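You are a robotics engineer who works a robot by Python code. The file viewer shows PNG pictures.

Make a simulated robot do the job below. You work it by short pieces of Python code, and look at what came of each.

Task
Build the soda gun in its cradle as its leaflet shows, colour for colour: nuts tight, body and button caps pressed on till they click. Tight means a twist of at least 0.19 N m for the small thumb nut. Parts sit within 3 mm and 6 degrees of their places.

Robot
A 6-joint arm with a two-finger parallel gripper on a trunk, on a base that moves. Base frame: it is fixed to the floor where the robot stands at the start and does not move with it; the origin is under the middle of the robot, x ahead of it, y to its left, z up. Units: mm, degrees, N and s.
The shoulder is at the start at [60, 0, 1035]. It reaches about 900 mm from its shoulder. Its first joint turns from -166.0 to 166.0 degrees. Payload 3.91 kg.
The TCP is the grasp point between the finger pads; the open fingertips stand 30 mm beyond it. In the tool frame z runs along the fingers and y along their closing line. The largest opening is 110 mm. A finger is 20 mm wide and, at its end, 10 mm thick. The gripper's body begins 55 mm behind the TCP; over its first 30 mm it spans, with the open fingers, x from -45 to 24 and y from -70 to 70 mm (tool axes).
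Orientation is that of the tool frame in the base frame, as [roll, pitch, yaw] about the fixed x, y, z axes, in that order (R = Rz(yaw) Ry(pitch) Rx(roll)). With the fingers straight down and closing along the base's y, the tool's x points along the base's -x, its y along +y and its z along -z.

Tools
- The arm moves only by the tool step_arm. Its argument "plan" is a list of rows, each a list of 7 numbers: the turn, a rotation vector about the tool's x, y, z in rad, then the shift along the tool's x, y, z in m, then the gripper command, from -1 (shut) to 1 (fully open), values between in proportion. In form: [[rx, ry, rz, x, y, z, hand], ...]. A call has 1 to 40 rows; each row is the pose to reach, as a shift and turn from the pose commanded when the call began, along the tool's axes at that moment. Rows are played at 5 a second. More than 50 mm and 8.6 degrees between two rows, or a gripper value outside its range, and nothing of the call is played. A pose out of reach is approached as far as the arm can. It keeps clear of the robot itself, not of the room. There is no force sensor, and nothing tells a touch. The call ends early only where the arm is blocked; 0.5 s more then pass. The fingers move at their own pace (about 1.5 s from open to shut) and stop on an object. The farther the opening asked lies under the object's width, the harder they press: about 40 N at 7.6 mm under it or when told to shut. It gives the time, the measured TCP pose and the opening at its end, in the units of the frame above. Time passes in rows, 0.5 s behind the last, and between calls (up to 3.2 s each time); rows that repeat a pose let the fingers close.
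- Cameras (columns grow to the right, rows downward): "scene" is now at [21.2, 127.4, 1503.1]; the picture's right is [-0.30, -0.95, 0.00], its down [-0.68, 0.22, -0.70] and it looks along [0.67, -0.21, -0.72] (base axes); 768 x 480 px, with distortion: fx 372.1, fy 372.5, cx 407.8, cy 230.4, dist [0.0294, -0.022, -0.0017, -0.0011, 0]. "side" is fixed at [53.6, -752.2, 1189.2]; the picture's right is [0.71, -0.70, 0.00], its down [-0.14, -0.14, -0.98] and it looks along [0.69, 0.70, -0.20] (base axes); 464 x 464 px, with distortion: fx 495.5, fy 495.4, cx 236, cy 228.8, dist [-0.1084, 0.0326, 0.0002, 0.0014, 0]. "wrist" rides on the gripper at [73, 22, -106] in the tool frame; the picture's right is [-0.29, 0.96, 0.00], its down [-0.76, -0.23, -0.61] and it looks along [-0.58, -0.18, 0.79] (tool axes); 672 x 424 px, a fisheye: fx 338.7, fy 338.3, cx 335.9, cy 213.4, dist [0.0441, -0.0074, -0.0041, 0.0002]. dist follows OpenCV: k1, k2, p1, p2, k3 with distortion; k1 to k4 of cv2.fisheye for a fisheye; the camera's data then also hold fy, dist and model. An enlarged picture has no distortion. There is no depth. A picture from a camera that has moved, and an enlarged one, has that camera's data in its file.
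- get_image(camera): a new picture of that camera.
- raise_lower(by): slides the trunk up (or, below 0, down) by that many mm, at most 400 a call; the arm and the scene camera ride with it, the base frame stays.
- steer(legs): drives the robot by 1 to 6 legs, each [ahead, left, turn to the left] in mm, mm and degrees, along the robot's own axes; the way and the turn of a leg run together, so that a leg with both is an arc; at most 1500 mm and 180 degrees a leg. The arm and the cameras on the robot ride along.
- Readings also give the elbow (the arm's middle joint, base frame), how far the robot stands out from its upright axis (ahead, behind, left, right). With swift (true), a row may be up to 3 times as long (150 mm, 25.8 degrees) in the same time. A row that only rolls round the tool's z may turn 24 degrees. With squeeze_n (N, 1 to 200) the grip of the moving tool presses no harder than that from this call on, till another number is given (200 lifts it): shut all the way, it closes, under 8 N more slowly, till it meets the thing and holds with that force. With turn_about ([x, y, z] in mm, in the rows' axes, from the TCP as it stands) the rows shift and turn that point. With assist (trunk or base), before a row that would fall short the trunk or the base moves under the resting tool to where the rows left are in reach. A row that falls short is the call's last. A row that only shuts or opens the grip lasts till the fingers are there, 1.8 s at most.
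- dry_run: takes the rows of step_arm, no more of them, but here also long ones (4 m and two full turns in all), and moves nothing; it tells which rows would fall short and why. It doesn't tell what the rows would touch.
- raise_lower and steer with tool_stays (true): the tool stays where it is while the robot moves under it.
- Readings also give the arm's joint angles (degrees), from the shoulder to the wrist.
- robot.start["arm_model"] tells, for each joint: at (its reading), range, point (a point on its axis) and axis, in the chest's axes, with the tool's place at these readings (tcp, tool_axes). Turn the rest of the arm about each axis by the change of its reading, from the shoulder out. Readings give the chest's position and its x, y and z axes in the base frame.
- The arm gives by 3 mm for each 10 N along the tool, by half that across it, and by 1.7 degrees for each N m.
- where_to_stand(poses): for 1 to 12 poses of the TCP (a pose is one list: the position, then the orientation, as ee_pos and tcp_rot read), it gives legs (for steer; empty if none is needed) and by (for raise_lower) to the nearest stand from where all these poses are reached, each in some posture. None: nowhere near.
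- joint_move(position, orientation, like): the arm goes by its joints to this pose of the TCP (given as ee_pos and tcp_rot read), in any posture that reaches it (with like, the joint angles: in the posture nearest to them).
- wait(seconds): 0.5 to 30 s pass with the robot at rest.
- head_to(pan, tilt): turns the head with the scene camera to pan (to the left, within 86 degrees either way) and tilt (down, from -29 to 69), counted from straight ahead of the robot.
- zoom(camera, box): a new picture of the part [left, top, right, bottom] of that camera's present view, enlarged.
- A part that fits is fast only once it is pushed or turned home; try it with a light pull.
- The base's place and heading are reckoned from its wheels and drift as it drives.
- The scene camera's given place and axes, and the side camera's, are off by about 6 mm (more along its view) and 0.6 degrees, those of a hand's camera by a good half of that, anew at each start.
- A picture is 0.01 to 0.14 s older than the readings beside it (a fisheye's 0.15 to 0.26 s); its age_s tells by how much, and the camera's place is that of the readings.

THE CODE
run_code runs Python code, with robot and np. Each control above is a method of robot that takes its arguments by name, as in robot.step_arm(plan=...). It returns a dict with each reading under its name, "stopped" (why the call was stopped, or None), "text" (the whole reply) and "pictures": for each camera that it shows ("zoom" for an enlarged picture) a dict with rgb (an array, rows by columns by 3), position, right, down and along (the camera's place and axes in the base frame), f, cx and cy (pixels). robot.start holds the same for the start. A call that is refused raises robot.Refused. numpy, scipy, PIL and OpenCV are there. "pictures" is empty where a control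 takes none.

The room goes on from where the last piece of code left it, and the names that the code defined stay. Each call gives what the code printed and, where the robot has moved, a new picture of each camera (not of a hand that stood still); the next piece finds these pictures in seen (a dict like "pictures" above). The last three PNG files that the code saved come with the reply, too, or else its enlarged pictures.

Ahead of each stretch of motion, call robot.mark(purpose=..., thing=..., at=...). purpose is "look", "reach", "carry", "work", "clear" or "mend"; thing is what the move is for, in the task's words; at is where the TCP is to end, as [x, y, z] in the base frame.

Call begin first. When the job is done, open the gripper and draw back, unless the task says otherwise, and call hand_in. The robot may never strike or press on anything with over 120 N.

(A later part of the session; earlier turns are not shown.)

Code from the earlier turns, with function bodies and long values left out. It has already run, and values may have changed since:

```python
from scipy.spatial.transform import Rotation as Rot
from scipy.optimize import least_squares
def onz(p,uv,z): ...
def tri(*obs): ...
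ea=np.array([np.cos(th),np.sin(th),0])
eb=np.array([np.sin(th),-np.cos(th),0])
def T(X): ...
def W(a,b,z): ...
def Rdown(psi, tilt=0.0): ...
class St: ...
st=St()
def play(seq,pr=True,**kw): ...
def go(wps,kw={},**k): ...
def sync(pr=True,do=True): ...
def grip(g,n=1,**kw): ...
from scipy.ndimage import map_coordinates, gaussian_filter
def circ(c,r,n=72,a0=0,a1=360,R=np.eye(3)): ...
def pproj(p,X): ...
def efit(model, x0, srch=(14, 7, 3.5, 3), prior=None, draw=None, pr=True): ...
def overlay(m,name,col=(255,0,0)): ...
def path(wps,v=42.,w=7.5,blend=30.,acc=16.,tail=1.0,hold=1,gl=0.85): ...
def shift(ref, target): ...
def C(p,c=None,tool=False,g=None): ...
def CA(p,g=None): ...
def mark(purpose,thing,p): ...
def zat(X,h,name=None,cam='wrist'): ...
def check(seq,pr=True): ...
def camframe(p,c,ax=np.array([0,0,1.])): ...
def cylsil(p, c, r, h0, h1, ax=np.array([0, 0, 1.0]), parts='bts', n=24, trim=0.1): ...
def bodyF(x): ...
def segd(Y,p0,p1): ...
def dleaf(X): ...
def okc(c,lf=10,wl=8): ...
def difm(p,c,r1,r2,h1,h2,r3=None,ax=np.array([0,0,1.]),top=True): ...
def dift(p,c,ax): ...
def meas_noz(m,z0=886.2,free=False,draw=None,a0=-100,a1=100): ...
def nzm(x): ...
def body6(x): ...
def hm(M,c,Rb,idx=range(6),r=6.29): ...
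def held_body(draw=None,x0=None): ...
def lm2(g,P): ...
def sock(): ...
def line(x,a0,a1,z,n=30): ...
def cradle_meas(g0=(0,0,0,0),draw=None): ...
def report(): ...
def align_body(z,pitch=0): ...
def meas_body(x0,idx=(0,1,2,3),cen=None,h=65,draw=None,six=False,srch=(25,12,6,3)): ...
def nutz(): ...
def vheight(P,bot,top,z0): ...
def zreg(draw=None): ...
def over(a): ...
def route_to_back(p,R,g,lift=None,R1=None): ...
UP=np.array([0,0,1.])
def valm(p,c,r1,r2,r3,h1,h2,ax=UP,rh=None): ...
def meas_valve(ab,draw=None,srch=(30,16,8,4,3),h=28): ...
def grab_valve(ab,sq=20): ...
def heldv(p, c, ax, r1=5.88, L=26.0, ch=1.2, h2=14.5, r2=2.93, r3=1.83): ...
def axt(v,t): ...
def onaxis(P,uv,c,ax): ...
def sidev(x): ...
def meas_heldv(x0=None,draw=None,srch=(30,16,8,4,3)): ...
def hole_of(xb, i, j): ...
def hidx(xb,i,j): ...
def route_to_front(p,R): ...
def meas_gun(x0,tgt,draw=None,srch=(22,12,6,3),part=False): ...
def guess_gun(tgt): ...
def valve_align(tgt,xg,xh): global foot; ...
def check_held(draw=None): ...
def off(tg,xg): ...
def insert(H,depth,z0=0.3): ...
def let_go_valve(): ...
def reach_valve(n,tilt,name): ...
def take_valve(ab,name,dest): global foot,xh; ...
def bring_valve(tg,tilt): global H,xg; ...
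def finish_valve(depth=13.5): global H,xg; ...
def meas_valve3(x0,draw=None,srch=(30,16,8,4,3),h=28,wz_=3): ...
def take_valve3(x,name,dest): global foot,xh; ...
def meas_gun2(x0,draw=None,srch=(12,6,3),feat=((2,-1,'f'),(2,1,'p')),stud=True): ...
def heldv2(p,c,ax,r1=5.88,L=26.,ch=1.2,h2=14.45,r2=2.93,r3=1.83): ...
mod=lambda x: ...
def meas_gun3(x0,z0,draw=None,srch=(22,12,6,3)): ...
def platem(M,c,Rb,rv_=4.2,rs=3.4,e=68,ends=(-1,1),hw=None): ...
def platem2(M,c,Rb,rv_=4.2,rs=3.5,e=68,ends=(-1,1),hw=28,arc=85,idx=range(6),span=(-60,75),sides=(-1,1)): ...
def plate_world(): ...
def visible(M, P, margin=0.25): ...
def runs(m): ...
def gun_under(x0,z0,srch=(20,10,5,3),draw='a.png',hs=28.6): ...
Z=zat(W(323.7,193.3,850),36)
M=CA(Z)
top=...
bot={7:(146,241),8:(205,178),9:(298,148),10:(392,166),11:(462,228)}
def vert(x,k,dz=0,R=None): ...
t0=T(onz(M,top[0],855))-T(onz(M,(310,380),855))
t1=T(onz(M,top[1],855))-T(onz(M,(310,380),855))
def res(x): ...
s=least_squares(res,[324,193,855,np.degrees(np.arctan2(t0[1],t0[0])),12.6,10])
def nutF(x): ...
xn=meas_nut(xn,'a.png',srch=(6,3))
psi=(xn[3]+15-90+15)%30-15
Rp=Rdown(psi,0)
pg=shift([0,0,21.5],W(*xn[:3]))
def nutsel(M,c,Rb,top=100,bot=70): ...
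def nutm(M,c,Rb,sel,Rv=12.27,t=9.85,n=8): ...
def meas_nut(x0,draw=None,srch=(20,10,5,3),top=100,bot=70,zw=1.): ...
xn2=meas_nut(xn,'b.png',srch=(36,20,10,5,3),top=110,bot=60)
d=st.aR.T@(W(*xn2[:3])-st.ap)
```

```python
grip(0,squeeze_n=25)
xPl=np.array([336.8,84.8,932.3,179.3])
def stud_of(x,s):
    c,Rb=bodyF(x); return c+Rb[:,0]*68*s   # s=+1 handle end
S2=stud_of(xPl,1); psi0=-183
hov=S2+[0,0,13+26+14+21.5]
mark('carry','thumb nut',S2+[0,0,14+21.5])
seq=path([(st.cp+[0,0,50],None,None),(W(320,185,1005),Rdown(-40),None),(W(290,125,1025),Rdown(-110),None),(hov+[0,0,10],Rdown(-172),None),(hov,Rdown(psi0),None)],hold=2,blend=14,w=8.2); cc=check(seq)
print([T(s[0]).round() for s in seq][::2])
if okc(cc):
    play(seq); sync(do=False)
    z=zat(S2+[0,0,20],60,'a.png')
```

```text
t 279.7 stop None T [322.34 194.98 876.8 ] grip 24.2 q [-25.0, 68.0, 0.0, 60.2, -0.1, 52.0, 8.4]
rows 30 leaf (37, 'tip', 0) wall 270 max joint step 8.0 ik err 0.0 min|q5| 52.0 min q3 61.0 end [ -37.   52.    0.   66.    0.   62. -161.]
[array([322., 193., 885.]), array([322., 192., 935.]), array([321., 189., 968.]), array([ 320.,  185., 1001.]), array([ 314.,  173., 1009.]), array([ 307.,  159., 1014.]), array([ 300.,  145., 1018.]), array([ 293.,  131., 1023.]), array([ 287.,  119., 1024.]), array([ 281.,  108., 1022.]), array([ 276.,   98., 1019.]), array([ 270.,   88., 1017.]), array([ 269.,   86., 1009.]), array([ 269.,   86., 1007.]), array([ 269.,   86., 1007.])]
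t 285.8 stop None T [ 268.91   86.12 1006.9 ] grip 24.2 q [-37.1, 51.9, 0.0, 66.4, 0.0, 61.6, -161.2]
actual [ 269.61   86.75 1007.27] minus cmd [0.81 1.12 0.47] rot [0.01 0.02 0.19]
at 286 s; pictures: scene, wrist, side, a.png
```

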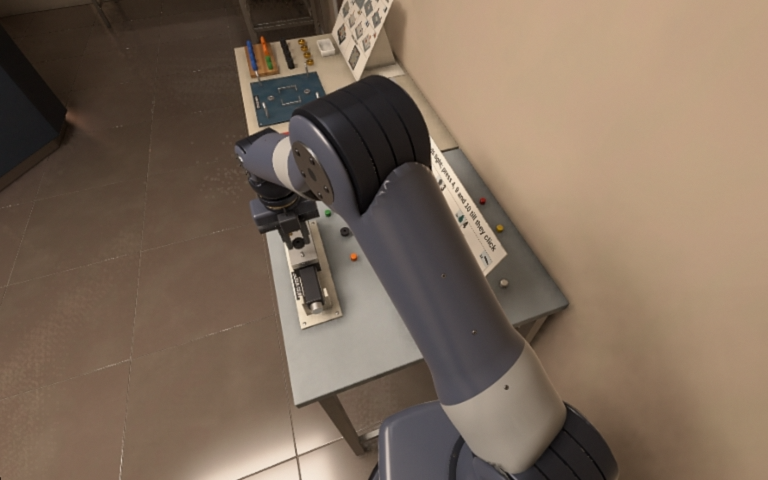

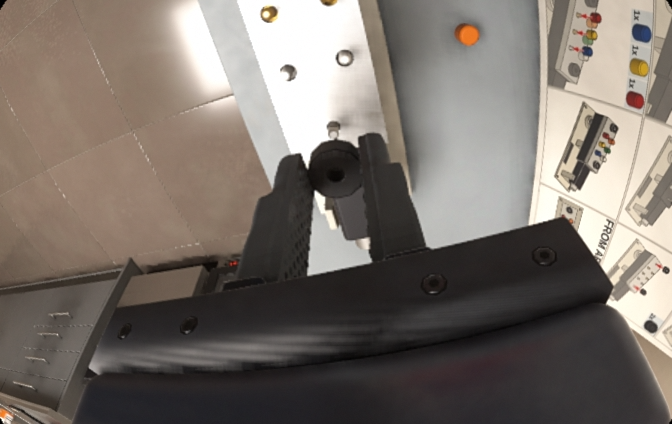

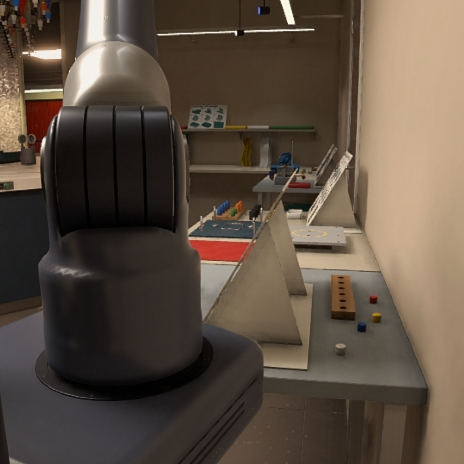

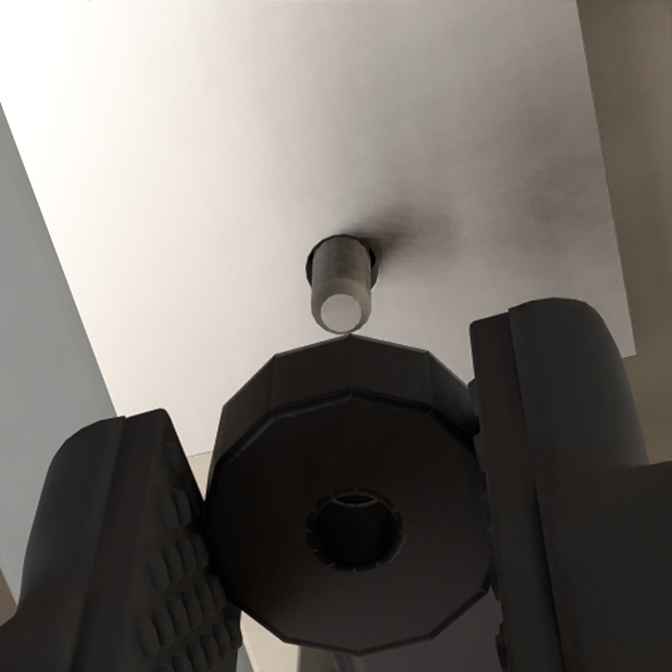

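```python
def plate_on(x0,draw=None,srch=(20,10,5,3),idx=None,cen=None,h=110,span=(20,80),ends=(1,),endedge=None,pw=0.5):
    c,Rb=bodyF(x0); M=CA(zat(c+Rb[:,0]*(45 if cen is None else cen),h))
    def m(x):
        c,Rb=bodyF(x); o=platem2(M,c,Rb,4.4,3.6,67.97,ends=ends,hw=27.96,arc=70,idx=idx,span=span)
        return o
    return efit(m,x0[:4],srch=srch,draw=draw,prior=lambda x:[(x[2]-x0[2])*pw]),M
xpl,M=plate_on(xPl,'a.png',idx=(4,5),span=(15,72))
S=stud_of(xpl,1); Ms=CA(zat(S+[0,0,8],25))
ys=efit(lambda y:[(Ms,circ(S+y[0]*ea+y[1]*eb+[0,0,y[2]],1.96,24),0)]+cylsil(Ms,S+y[0]*ea+y[1]*eb,2.93,1,y[2]-2,parts='s'),[0,0,13],srch=(20,10,5,3),prior=lambda y:[(y[2]-12.9)*5],draw='b.png')
Zs=zat(S+[0,0,35],14,'c.png',cam='scene')
```

```text
fit [336.45  84.83 932.69 179.29] med res 0.06 n 141 / 141
fit [ 1.4   0.35 14.13] med res 0.17 n 48 / 49
at 286 s; pictures: a.png, b.png, c.png
```

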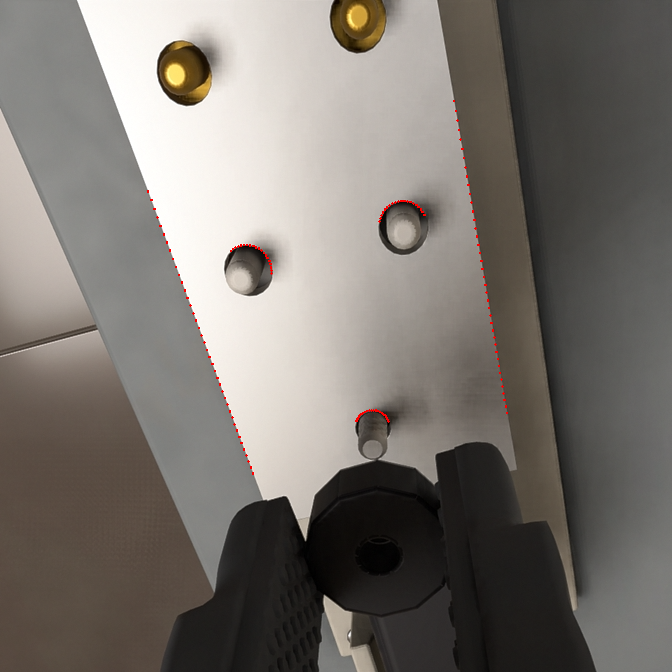

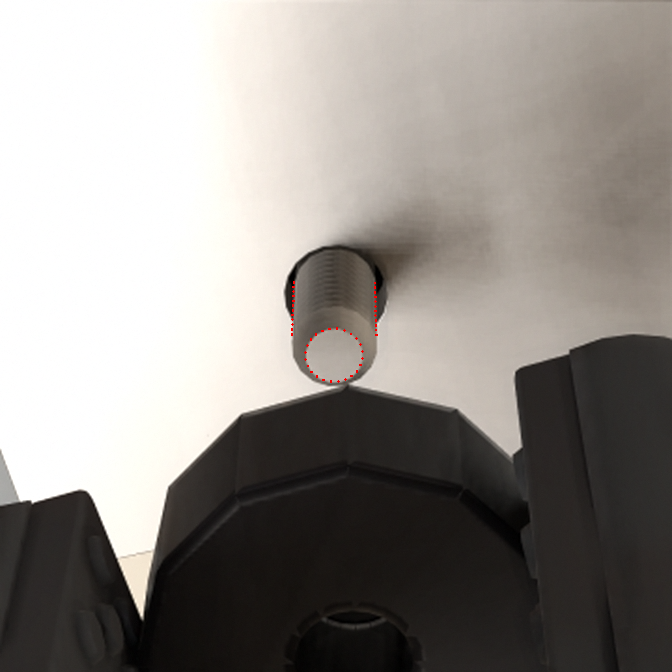

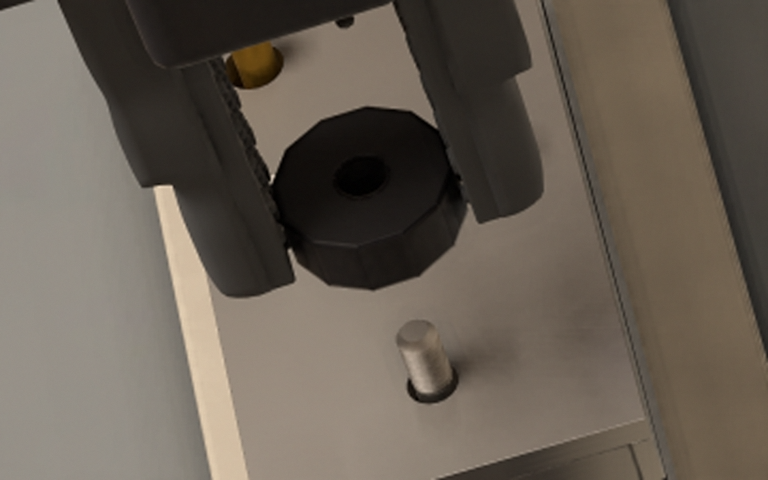

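```python
Sc=CA(Zs)
# scene camera offset from the plate's features
def shifted(p,d):
    q=dict(p); q['position']=np.array(p['position'])+d[0]*np.array(p['right'])+d[1]*np.array(p['down']); return q
c,Rb=bodyF(xpl); F,_=camframe(Sc,S)
u=pproj(Sc,S)[0]; k=np.linalg.norm(S-Sc['position'])/Sc['f']; d0=(u-[432,383])*k; print(d0,k)
Sc['_g']=gaussian_filter(np.sqrt(Sc['rgb'].astype(float)+8)*16,(1.2,1.2,0))
yb=Rb[:,1]*np.sign(Rb[:,1]@eb)
ds=efit(lambda d:[(shifted(Sc,d),circ(S,3.6,30,-110,110,F),0),(shifted(Sc,d),c-yb*27.96+np.linspace(55,80,12)[:,None]*Rb[:,0],0)],d0,srch=(5,3))
Sc=shifted(Sc,ds)
X,e=tri((Ms,[334,355]),(Sc,[416,332])); print('stud tip',T(X)-T(S),e)
Mn=CA(zat(st.ap+st.aR@[0,0,25],40))
x0=np.r_[T(st.ap+st.aR@[-.3,0,21.5]),psi0+15+90,12.27,9.85]
selw=nutsel(Mn,*nutF(x0),125,55); sels=nutsel(Sc,*nutF(x0),120,60)
xw=efit(lambda x:nutm(Mn,*nutF(x),selw),x0[:4],srch=(20,10,5,3))
xj=efit(lambda x:nutm(Mn,*nutF(x),selw,x[4],x[5])+nutm(Sc,*nutF(x),sels,x[4],x[5]),np.r_[xw,12.27,9.85],srch=(20,14,8,5,3,3),draw='a.png')
print('wrist only',st.aR.T@(W(*xw[:3])-st.ap),'joint',st.aR.T@(W(*xj[:3])-st.ap))
```

```text
[ 1.55 -0.12] 0.15143001539885118
fit [ 1.39 -0.06] med res 0.22 n 39 / 42
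stud tip [ 0.48  0.22 11.98] [0.1, 0.1]
fit [268.95  87.06 985.81 -77.92] med res 0.12 n 64 / 64
fit [267.55  86.74 983.04 -78.19  12.75   8.87] med res 0.45 n 127 / 128
wrist only [-0.69  0.28 21.46] joint [-2.07 -0.12 24.23]
at 286 s; pictures: a.png
```

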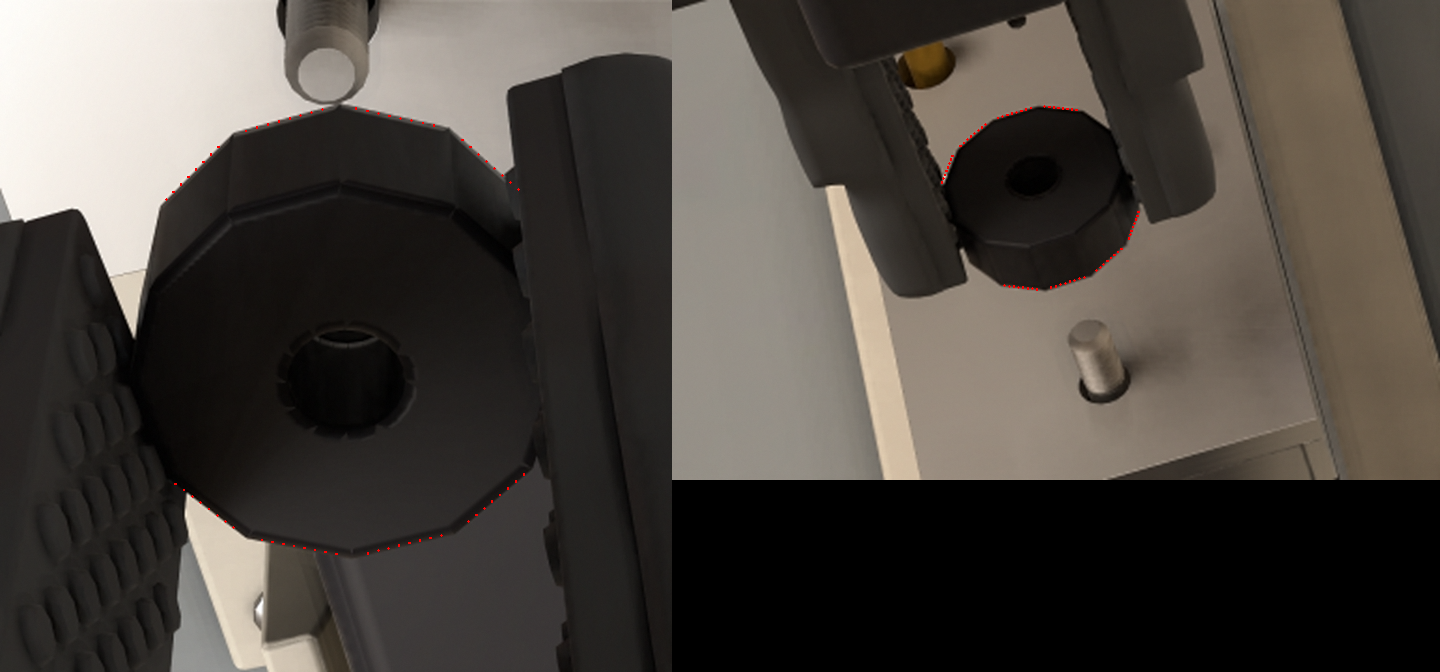

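```python
def bright(p,g=0.45,k=1.5):
    q=dict(p); q.pop('_g',None); q['rgb']=np.clip((p['rgb'].astype(float)/255)**g*255*k,0,255).astype(np.uint8); return q
X2,e=tri((Mn,[346,380]),(Sc,[362,176])); print(T(X2),e,st.aR.T@(X2-st.ap))
Mb,Sb=bright(Mn),bright(Sc)
c_,R2=nutF(xj)
def wire(M,x,ztop):
    c_,R2=nutF(x); V=np.array([c_+x[4]*R2@np.array([np.cos(k*np.pi/6),np.sin(k*np.pi/6),0]) for k in range(12)])
    return [(M,V,0),(M,V-[0,0,x[5]],0),(M,circ(c_+[0,0,ztop],3.4,24),0)]
overlay(wire(Mb,xj,.5)+wire(Sb,xj,.5),'a.png')
```

```text
[267.59  86.82 983.44] [0.08, 0.08] [-2.03 -0.04 23.83]
at 286 s; pictures: a.png
```

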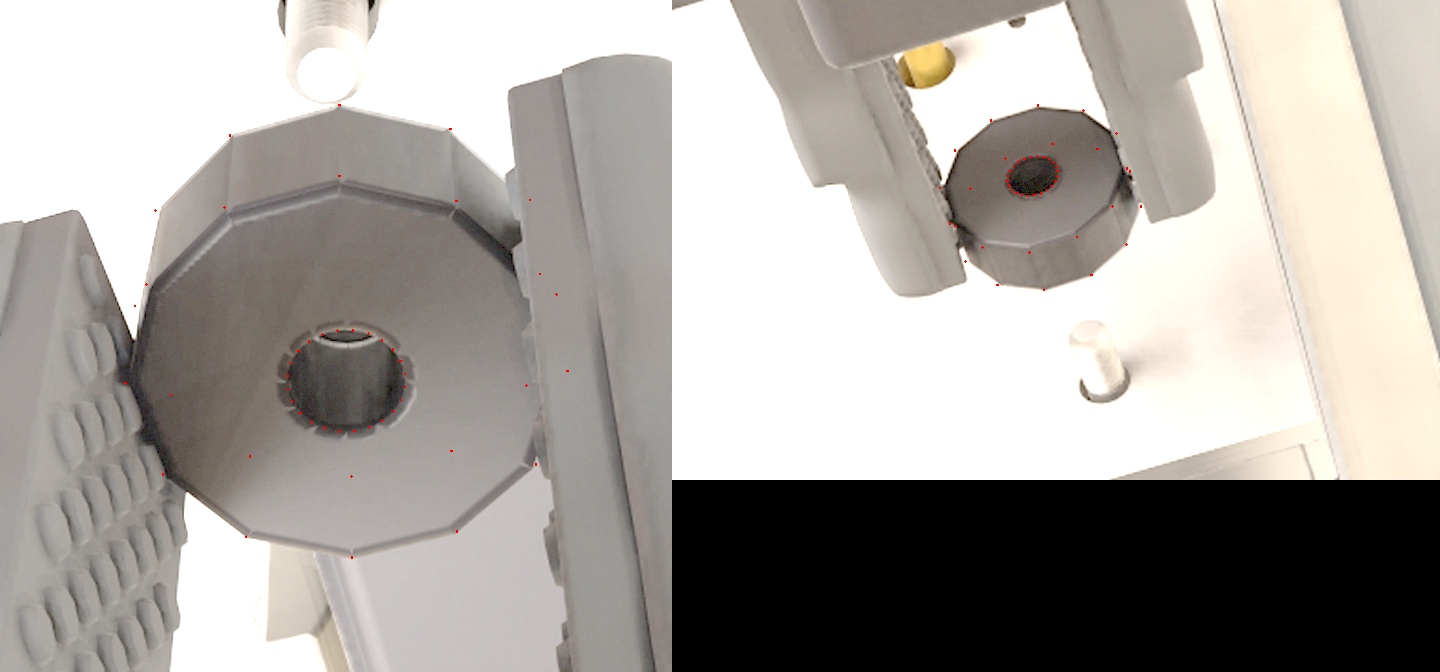

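```python
nutc=np.array([-2.03,-0.05,23.9]); soff=np.array([0.48,0.22,12.0])
def tip_of(x,s,so): return stud_of(x,s)+so[0]*ea+so[1]*eb+[0,0,so[2]]
tip=tip_of(xpl,1,soff)
go([(shift(nutc,tip+[0,0,17.5]),None,None)],v=10,hold=2); sync(do=False)
xpl,M=plate_on(xpl,'a.png',idx=(4,5),span=(25,66),ends=())
tip=tip_of(xpl,1,soff); print('nut-tip',T(st.ap+st.aR@nutc)-T(tip))
Zs=zat(tip+[0,0,10],14,'c.png',cam='scene')
```

```text
t 287.3 stop None T [272.08  85.73 984.2 ] grip 24.2 q [-37.1, 54.1, 0.0, 66.3, 0.0, 59.5, -161.2]
actual [270.9   86.21 986.32] minus cmd [0.75 1.5  0.71] rot [-0.02  0.13  0.12]
fit [335.27  84.8  932.56 179.31] med res 0.07 n 121 / 121
nut-tip [ 1.17  0.43 17.86]
at 287 s; pictures: scene, wrist, side, a.png, c.png
```

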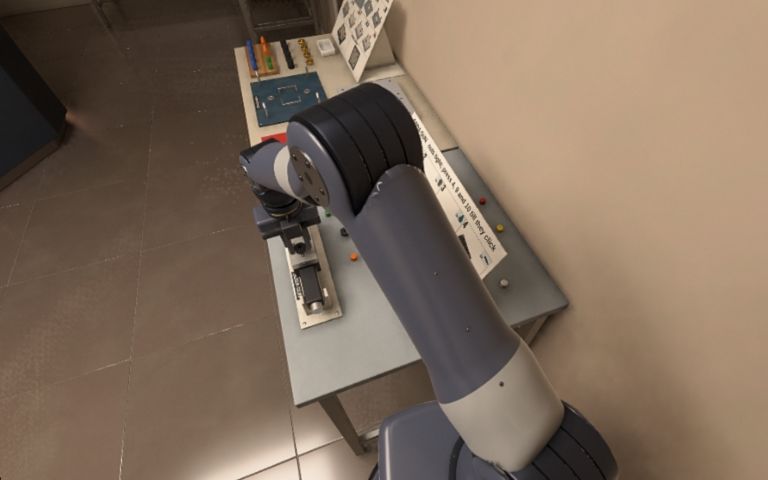

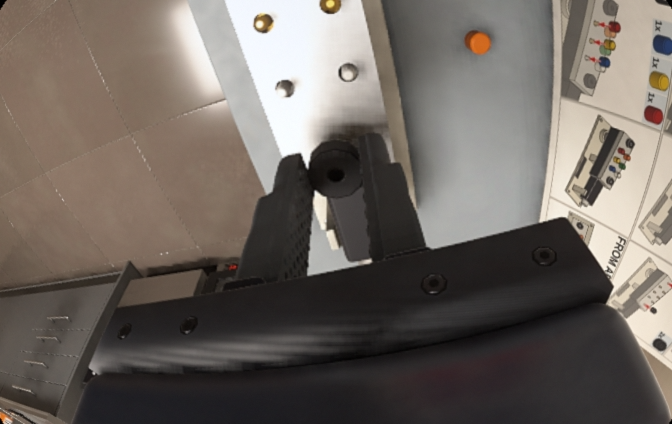

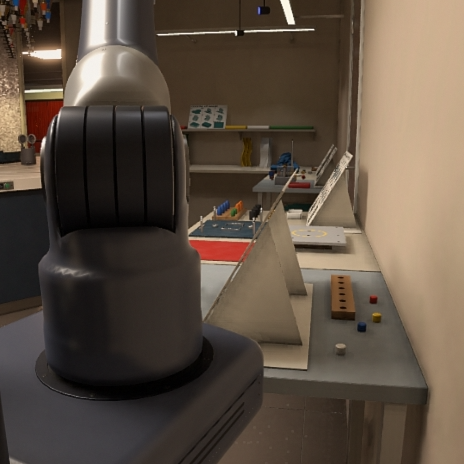

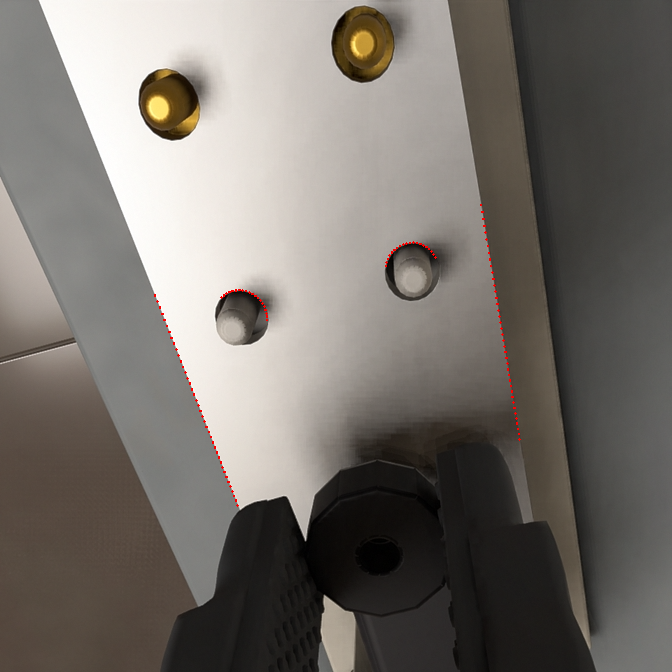

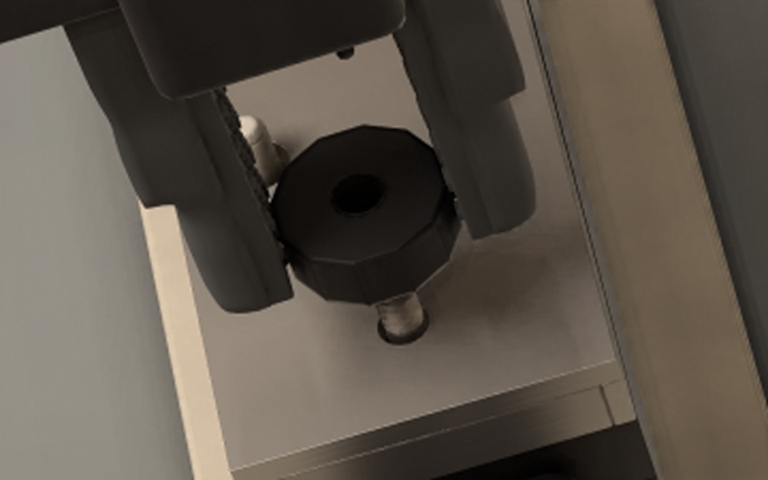

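```python
def nut_state(s=1,idx=(4,5),span=(25,60),draw=None):
    global xpl,tip
    sync(do=False)
    xpl,M=plate_on(xpl,draw,idx=idx,span=span,ends=())
    tip=tip_of(xpl,s,soff); d=T(st.ap+st.aR@nutc)-T(tip); print('nut-tip',d); return d
def nut_in_hand(x0=None,draw=None):
    Mt=C(zat(st.ap+st.aR@[0,0,25],40),tool=True)
    def fr(x): 
        R_=Rot.from_rotvec([x[4],x[5],0],degrees=True).as_matrix()@Rot.from_rotvec([0,0,x[3]],degrees=True).as_matrix()@np.diag([1.,-1,-1]); return np.array(x[:3]),R_
    x0=np.r_[nutc,15,0,0] if x0 is None else x0
    sel=nutsel(Mt,*fr(x0),125,55)
    return efit(lambda x:nutm(Mt,*fr(x),sel,12.52,10.05),x0,srch=(14,8,4,3),draw=draw,prior=lambda x:[x[4]*3,x[5]*3])
h0=nut_in_hand()
p0=st.cp-1.0*ea-0.4*eb-[0,0,2]
go([(p0,None,None),(p0-[0,0,5.5],None,None)],v=3,blend=.3,hold=1)
d=nut_state(); h1=nut_in_hand(draw='a.png')
Zs=zat(tip+[0,0,5],14,'c.png',cam='scene')
```

```text
fit [-2.1  -0.12 23.86 15.2   0.01  0.06] med res 0.19 n 61 / 66
t 288.4 stop None T [269.75  84.52 978.9 ] grip 24.2 q [-37.2, 54.4, 0.0, 67.1, -0.1, 58.2, -160.9]
actual [269.71  85.62 978.27] minus cmd [0.56 1.31 0.16] rot [0.04 0.27 0.2 ]
fit [336.02  84.61 931.18 179.21] med res 0.08 n 121 / 121
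nut-tip [-0.72 -0.11 11.18]
fit [-2.05 -0.12 23.79 15.16 -0.04  0.11] med res 0.18 n 64 / 66
at 288 s; pictures: scene, wrist, side, a.png, c.png
```

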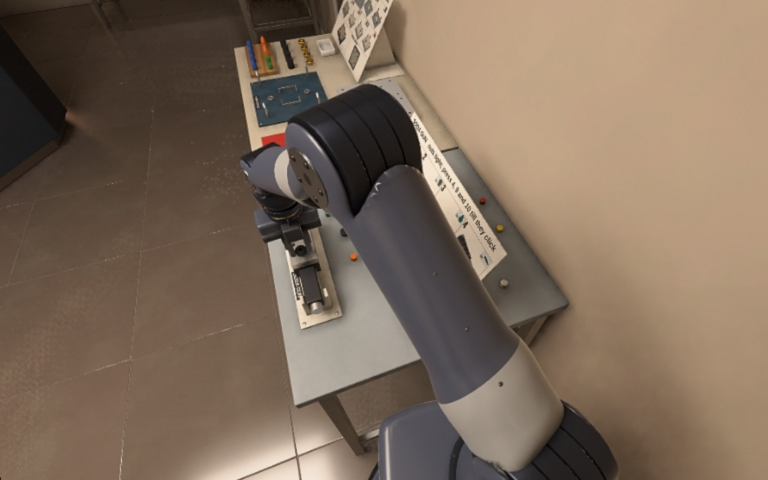

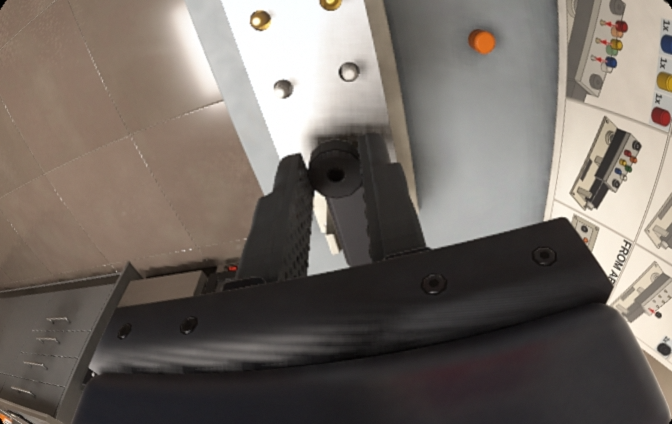

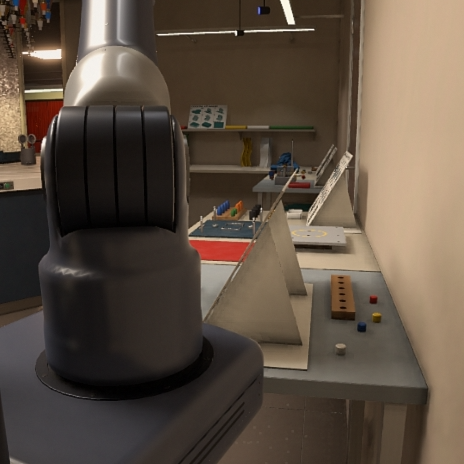

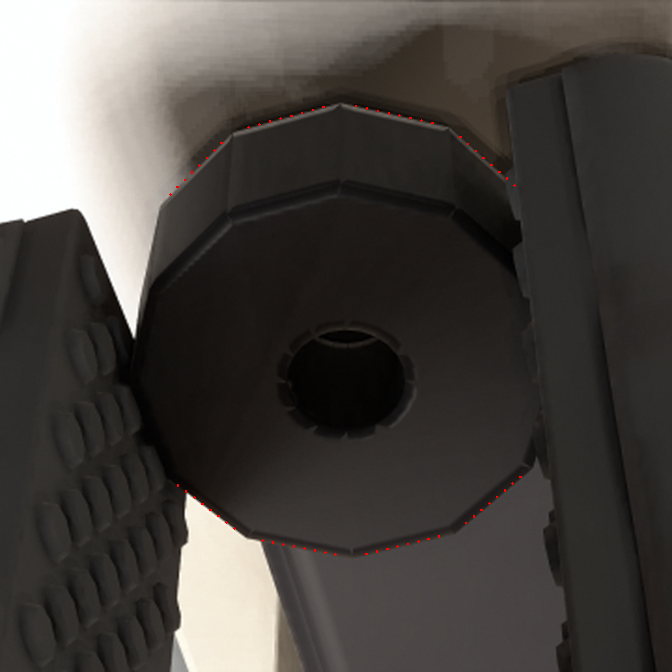

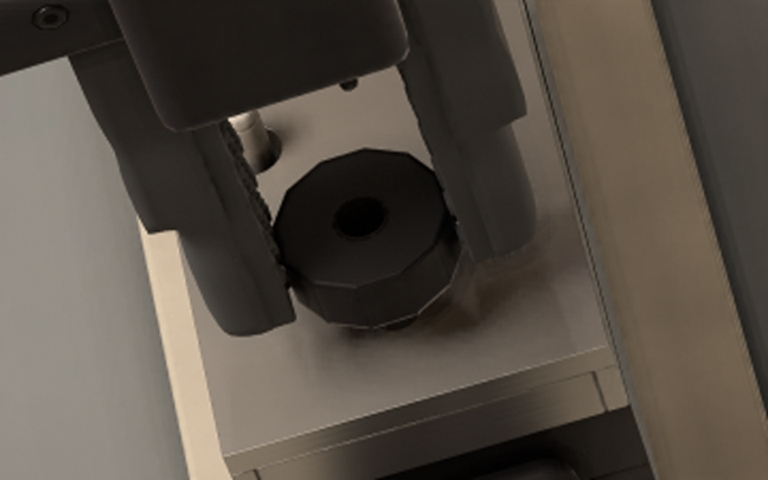

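```python
go([(st.cp+0.45*ea+0.1*eb-[0,0,6],None,None)],v=3,hold=1)
d=nut_state(); h1=nut_in_hand()
Zs=zat(tip+[0,0,0],14,'c.png',cam='scene')
```

```text
t 289.3 stop None T [269.41  86.1  974.9 ] grip 24.2 q [-37.1, 55.0, 0.0, 66.9, 0.0, 58.0, -161.1]
actual [269.39  84.28 973.57] minus cmd [-0.2  -0.13  1.45] rot [0.06 0.12 0.07]
fit [335.05  83.22 930.75 179.27] med res 0.05 n 121 / 121
nut-tip [-0.12  0.02  6.91]
fit [-2.   -0.12 23.77 15.21 -0.06  0.15] med res 0.16 n 65 / 66
at 289 s; pictures: scene, wrist, side, c.png
```

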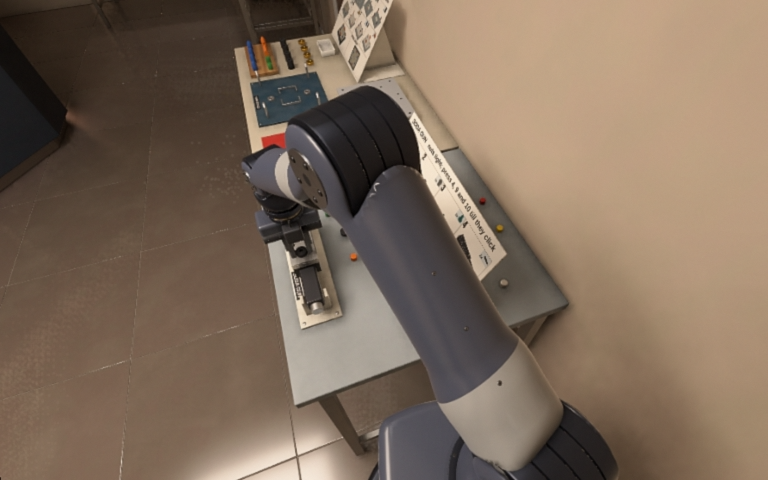

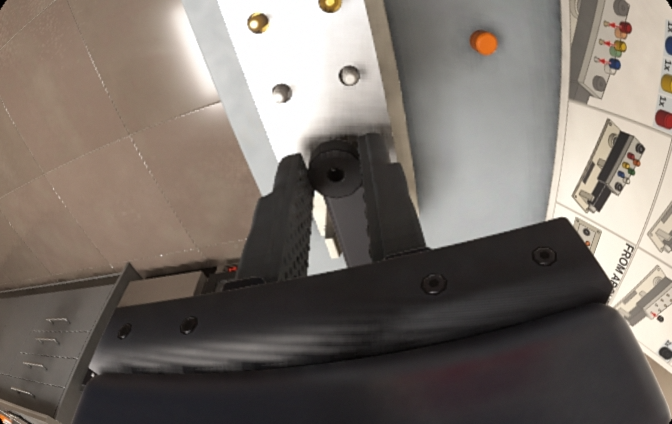

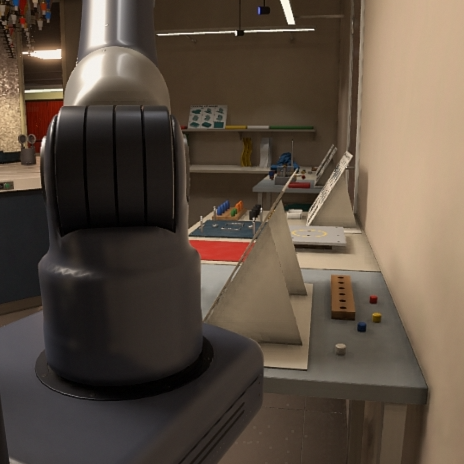

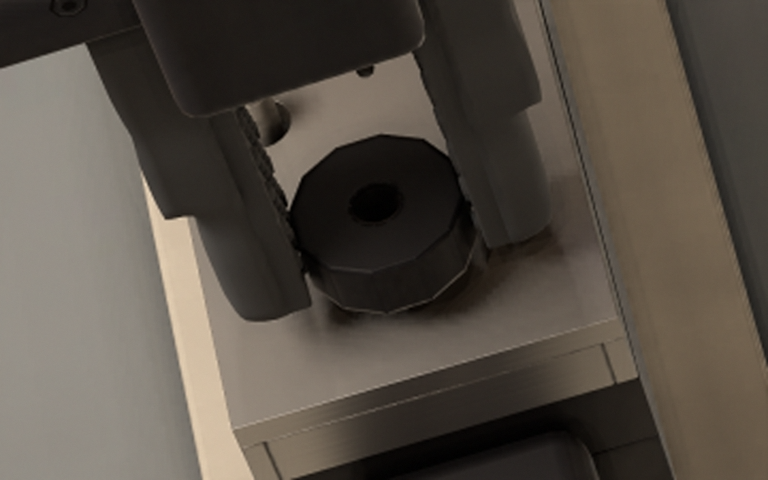

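```python
def turn_seq(deg,dz=0.,step=14.,c=None,g=None,hold=1):
    c=nutc*[1,1,0] if c is None else c
    n=max(2,int(np.ceil(abs(deg)/step))+1); w=np.ones(n); w[0]=w[-1]=0.5; f=np.cumsum(w)/w.sum()
    ctr=st.cp+st.cR@c; out=[]
    for u in f:
        R_=st.cR@Rot.from_rotvec([0,0,deg*u],degrees=True).as_matrix()
        out.append((ctr-R_@c+np.array([0,0,dz*u]),R_,st.g if g is None else g))
    return out+[out[-1]]*hold
def turn(deg,dz=0.,step=14.,**k):
    seq=turn_seq(deg,dz,step,**k); cc=check(seq)
    if cc[3]>1: print('IK!'); return
    try: return play(seq)
    except robot.Refused as e:
        print('refused',str(e)[:200]); return play(turn_seq(deg,dz,8.2,**k))
mark('work','thumb nut',st.cp-[0,0,3])
r=turn(183,-1.5)
sync(do=False); h1=nut_in_hand(draw='a.png')
xpl,M=plate_on(xpl,'b.png',idx=(),span=(50,83),ends=(),cen=68,h=90) if False else (xpl,None)
Zs=zat(tip+[0,0,0],14,'c.png',cam='scene')
```

```text
rows 16 leaf (159, 'hand', 5) wall 270 max joint step 13.1 ik err 0.0 min|q5| 57.0 min q3 67.0 end [-37.  55.   0.  68.   0.  57.  22.]
t 292.8 stop None T [265.91  86.63 973.8 ] grip 24.2 q [-37.2, 54.6, 0.0, 67.8, 0.2, 57.2, 21.8]
actual [267.3   86.19 973.04] minus cmd [1.77 1.77 2.42] rot [0.28 0.27 0.21]
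fit [-2.02 -0.12 23.48 14.87 -0.04  0.13] med res 0.08 n 63 / 66
at 293 s; pictures: scene, wrist, side, a.png, c.png
```

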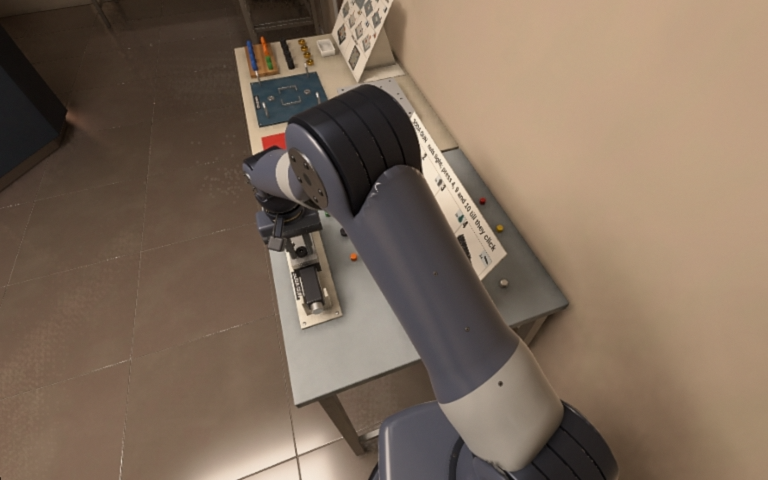

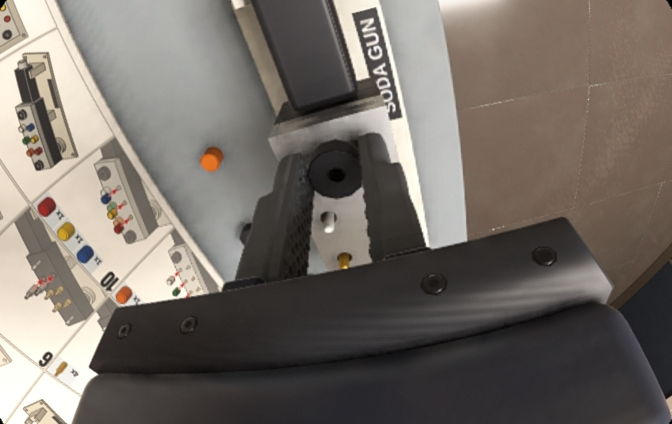

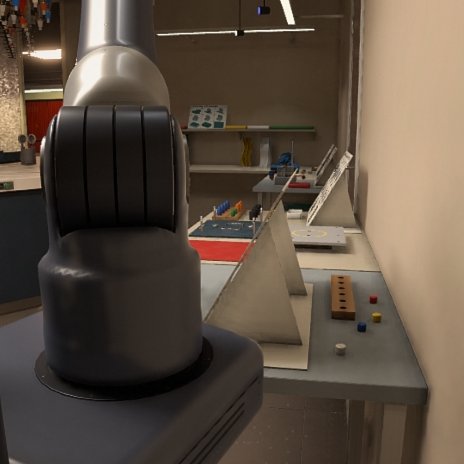

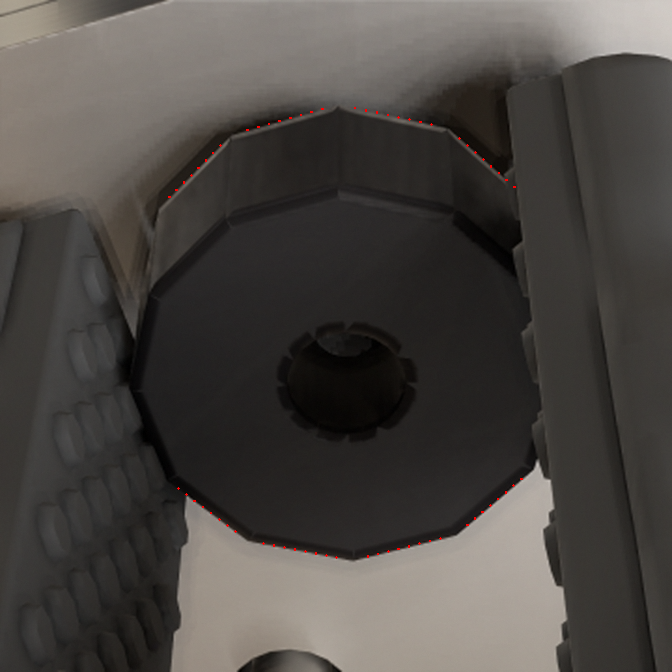

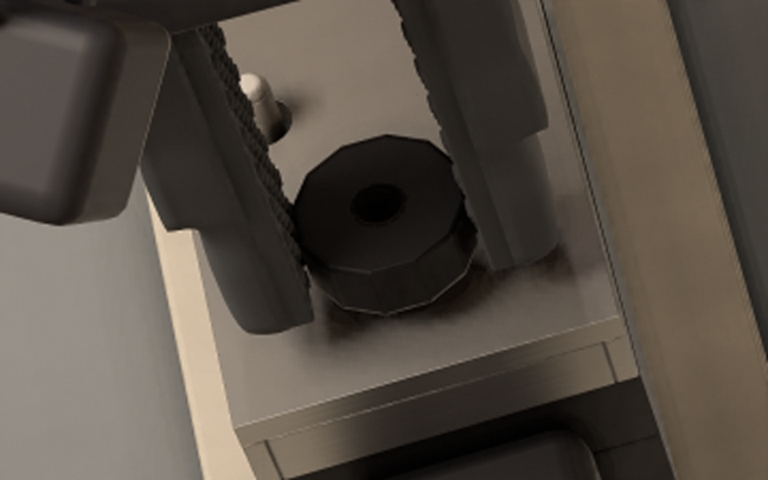

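```python
Zs0=Zs; box=None
r=turn(144,0)
sync(do=False); h1=nut_in_hand(draw='a.png')
Zs=zat(tip+[0,0,0],14,'c.png',cam='scene')
```

```text
rows 13 leaf (167, 'tip', 0) wall 271 max joint step 13.1 ik err 0.0 min|q5| 57.0 min q3 67.0 end [-37.  56.   0.  67.   0.  58. 166.]
t 295.6 stop None T [267.94  86.31 973.7 ] grip 24.2 q [-37.2, 54.9, 0.0, 67.3, 0.0, 57.4, 165.9]
actual [268.72  84.33 972.17] minus cmd [-0.52  1.02  1.56] rot [0.19 0.36 0.24]
fit [-2.88 -0.36 24.32 14.28 -0.1   0.53] med res 0.13 n 66 / 66
at 296 s; pictures: scene, wrist, side, a.png, c.png
```

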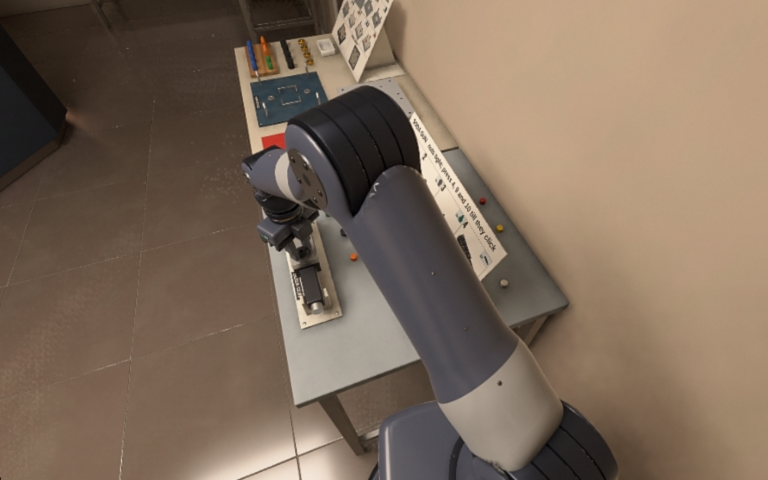

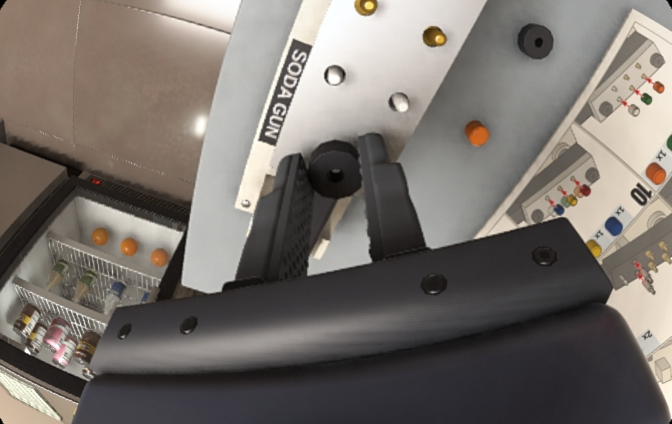

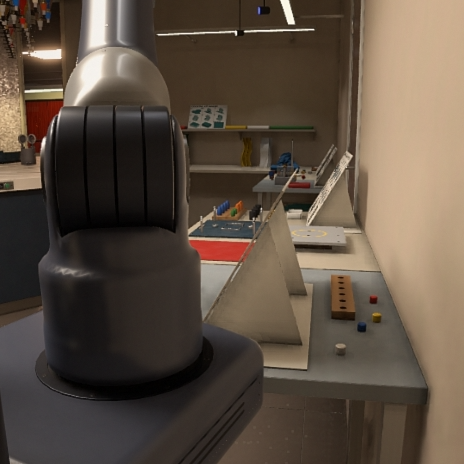

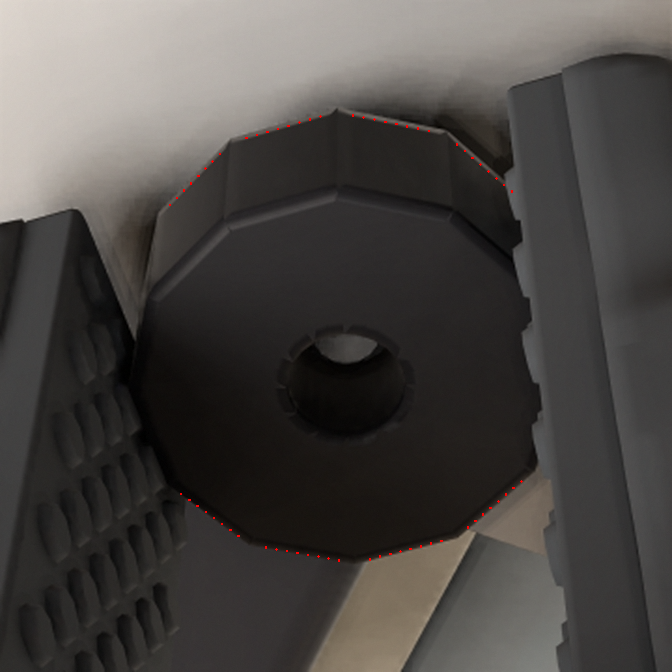

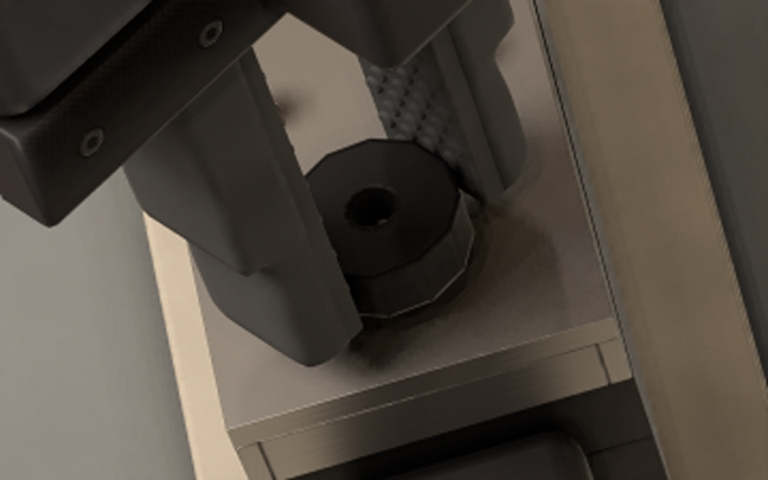

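```python
def wind_back(deg,ctr,step=21.,gopen=33):
    # open, and swing the wrist back with the TCP moving onto ctr
    n=int(np.ceil(abs(deg)/step))+1; w=np.ones(n); w[0]=w[-1]=0.5; f=np.cumsum(w)/w.sum(); p0=st.cp.copy(); R0=st.cR.copy()
    seq=[(p0,R0,gopen)]+[(p0+(ctr-p0)*min(1,2*u),R0@Rot.from_rotvec([0,0,-deg*u],degrees=True).as_matrix(),gopen) for u in f]
    seq+=[seq[-1]]
    cc=check(seq)
    if cc[3]>1: print('IK!'); return
    return play(seq)
ctr=st.cp+st.cR@(nutc*[1,1,0])+[0,0,0.8]
r=wind_back(330,ctr)
sync(do=False); h1=nut_in_hand(np.r_[0,0,23,15,0,0],draw='a.png')
xpl,M=plate_on(xpl,'b.png',idx=(4,5),span=(25,60),ends=()); tip=tip_of(xpl,1,soff); print('nut-tip',T(st.ap+st.aR@h1[:3])-T(tip))
Zs=zat(tip+[0,0,0],14,'c.png',cam='scene')
```

```text
rows 19 leaf (153, 'tip', 16) wall 271 max joint step 20.6 ik err 0.0 min|q5| 57.0 min q3 67.0 end [ -37.   55.    0.   67.    0.   57. -164.]
t 299.8 stop None T [267.14  85.89 970.8 ] grip 33.2 q [-37.2, 55.3, 0.0, 67.0, 0.1, 57.9, -164.2]
actual [268.03  85.76 970.94] minus cmd [ 0.47  1.29 -0.48] rot [-0.13 -0.28  0.32]
fit [ 0.87  0.32 20.19 12.46 -0.02 -3.39] med res 0.61 n 66 / 66
fit [334.87  82.07 932.27 176.8 ] med res 0.06 n 121 / 121
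nut-tip [ 1.37 -0.07  6.47]
at 300 s; pictures: scene, wrist, side, a.png, b.png, c.png
```

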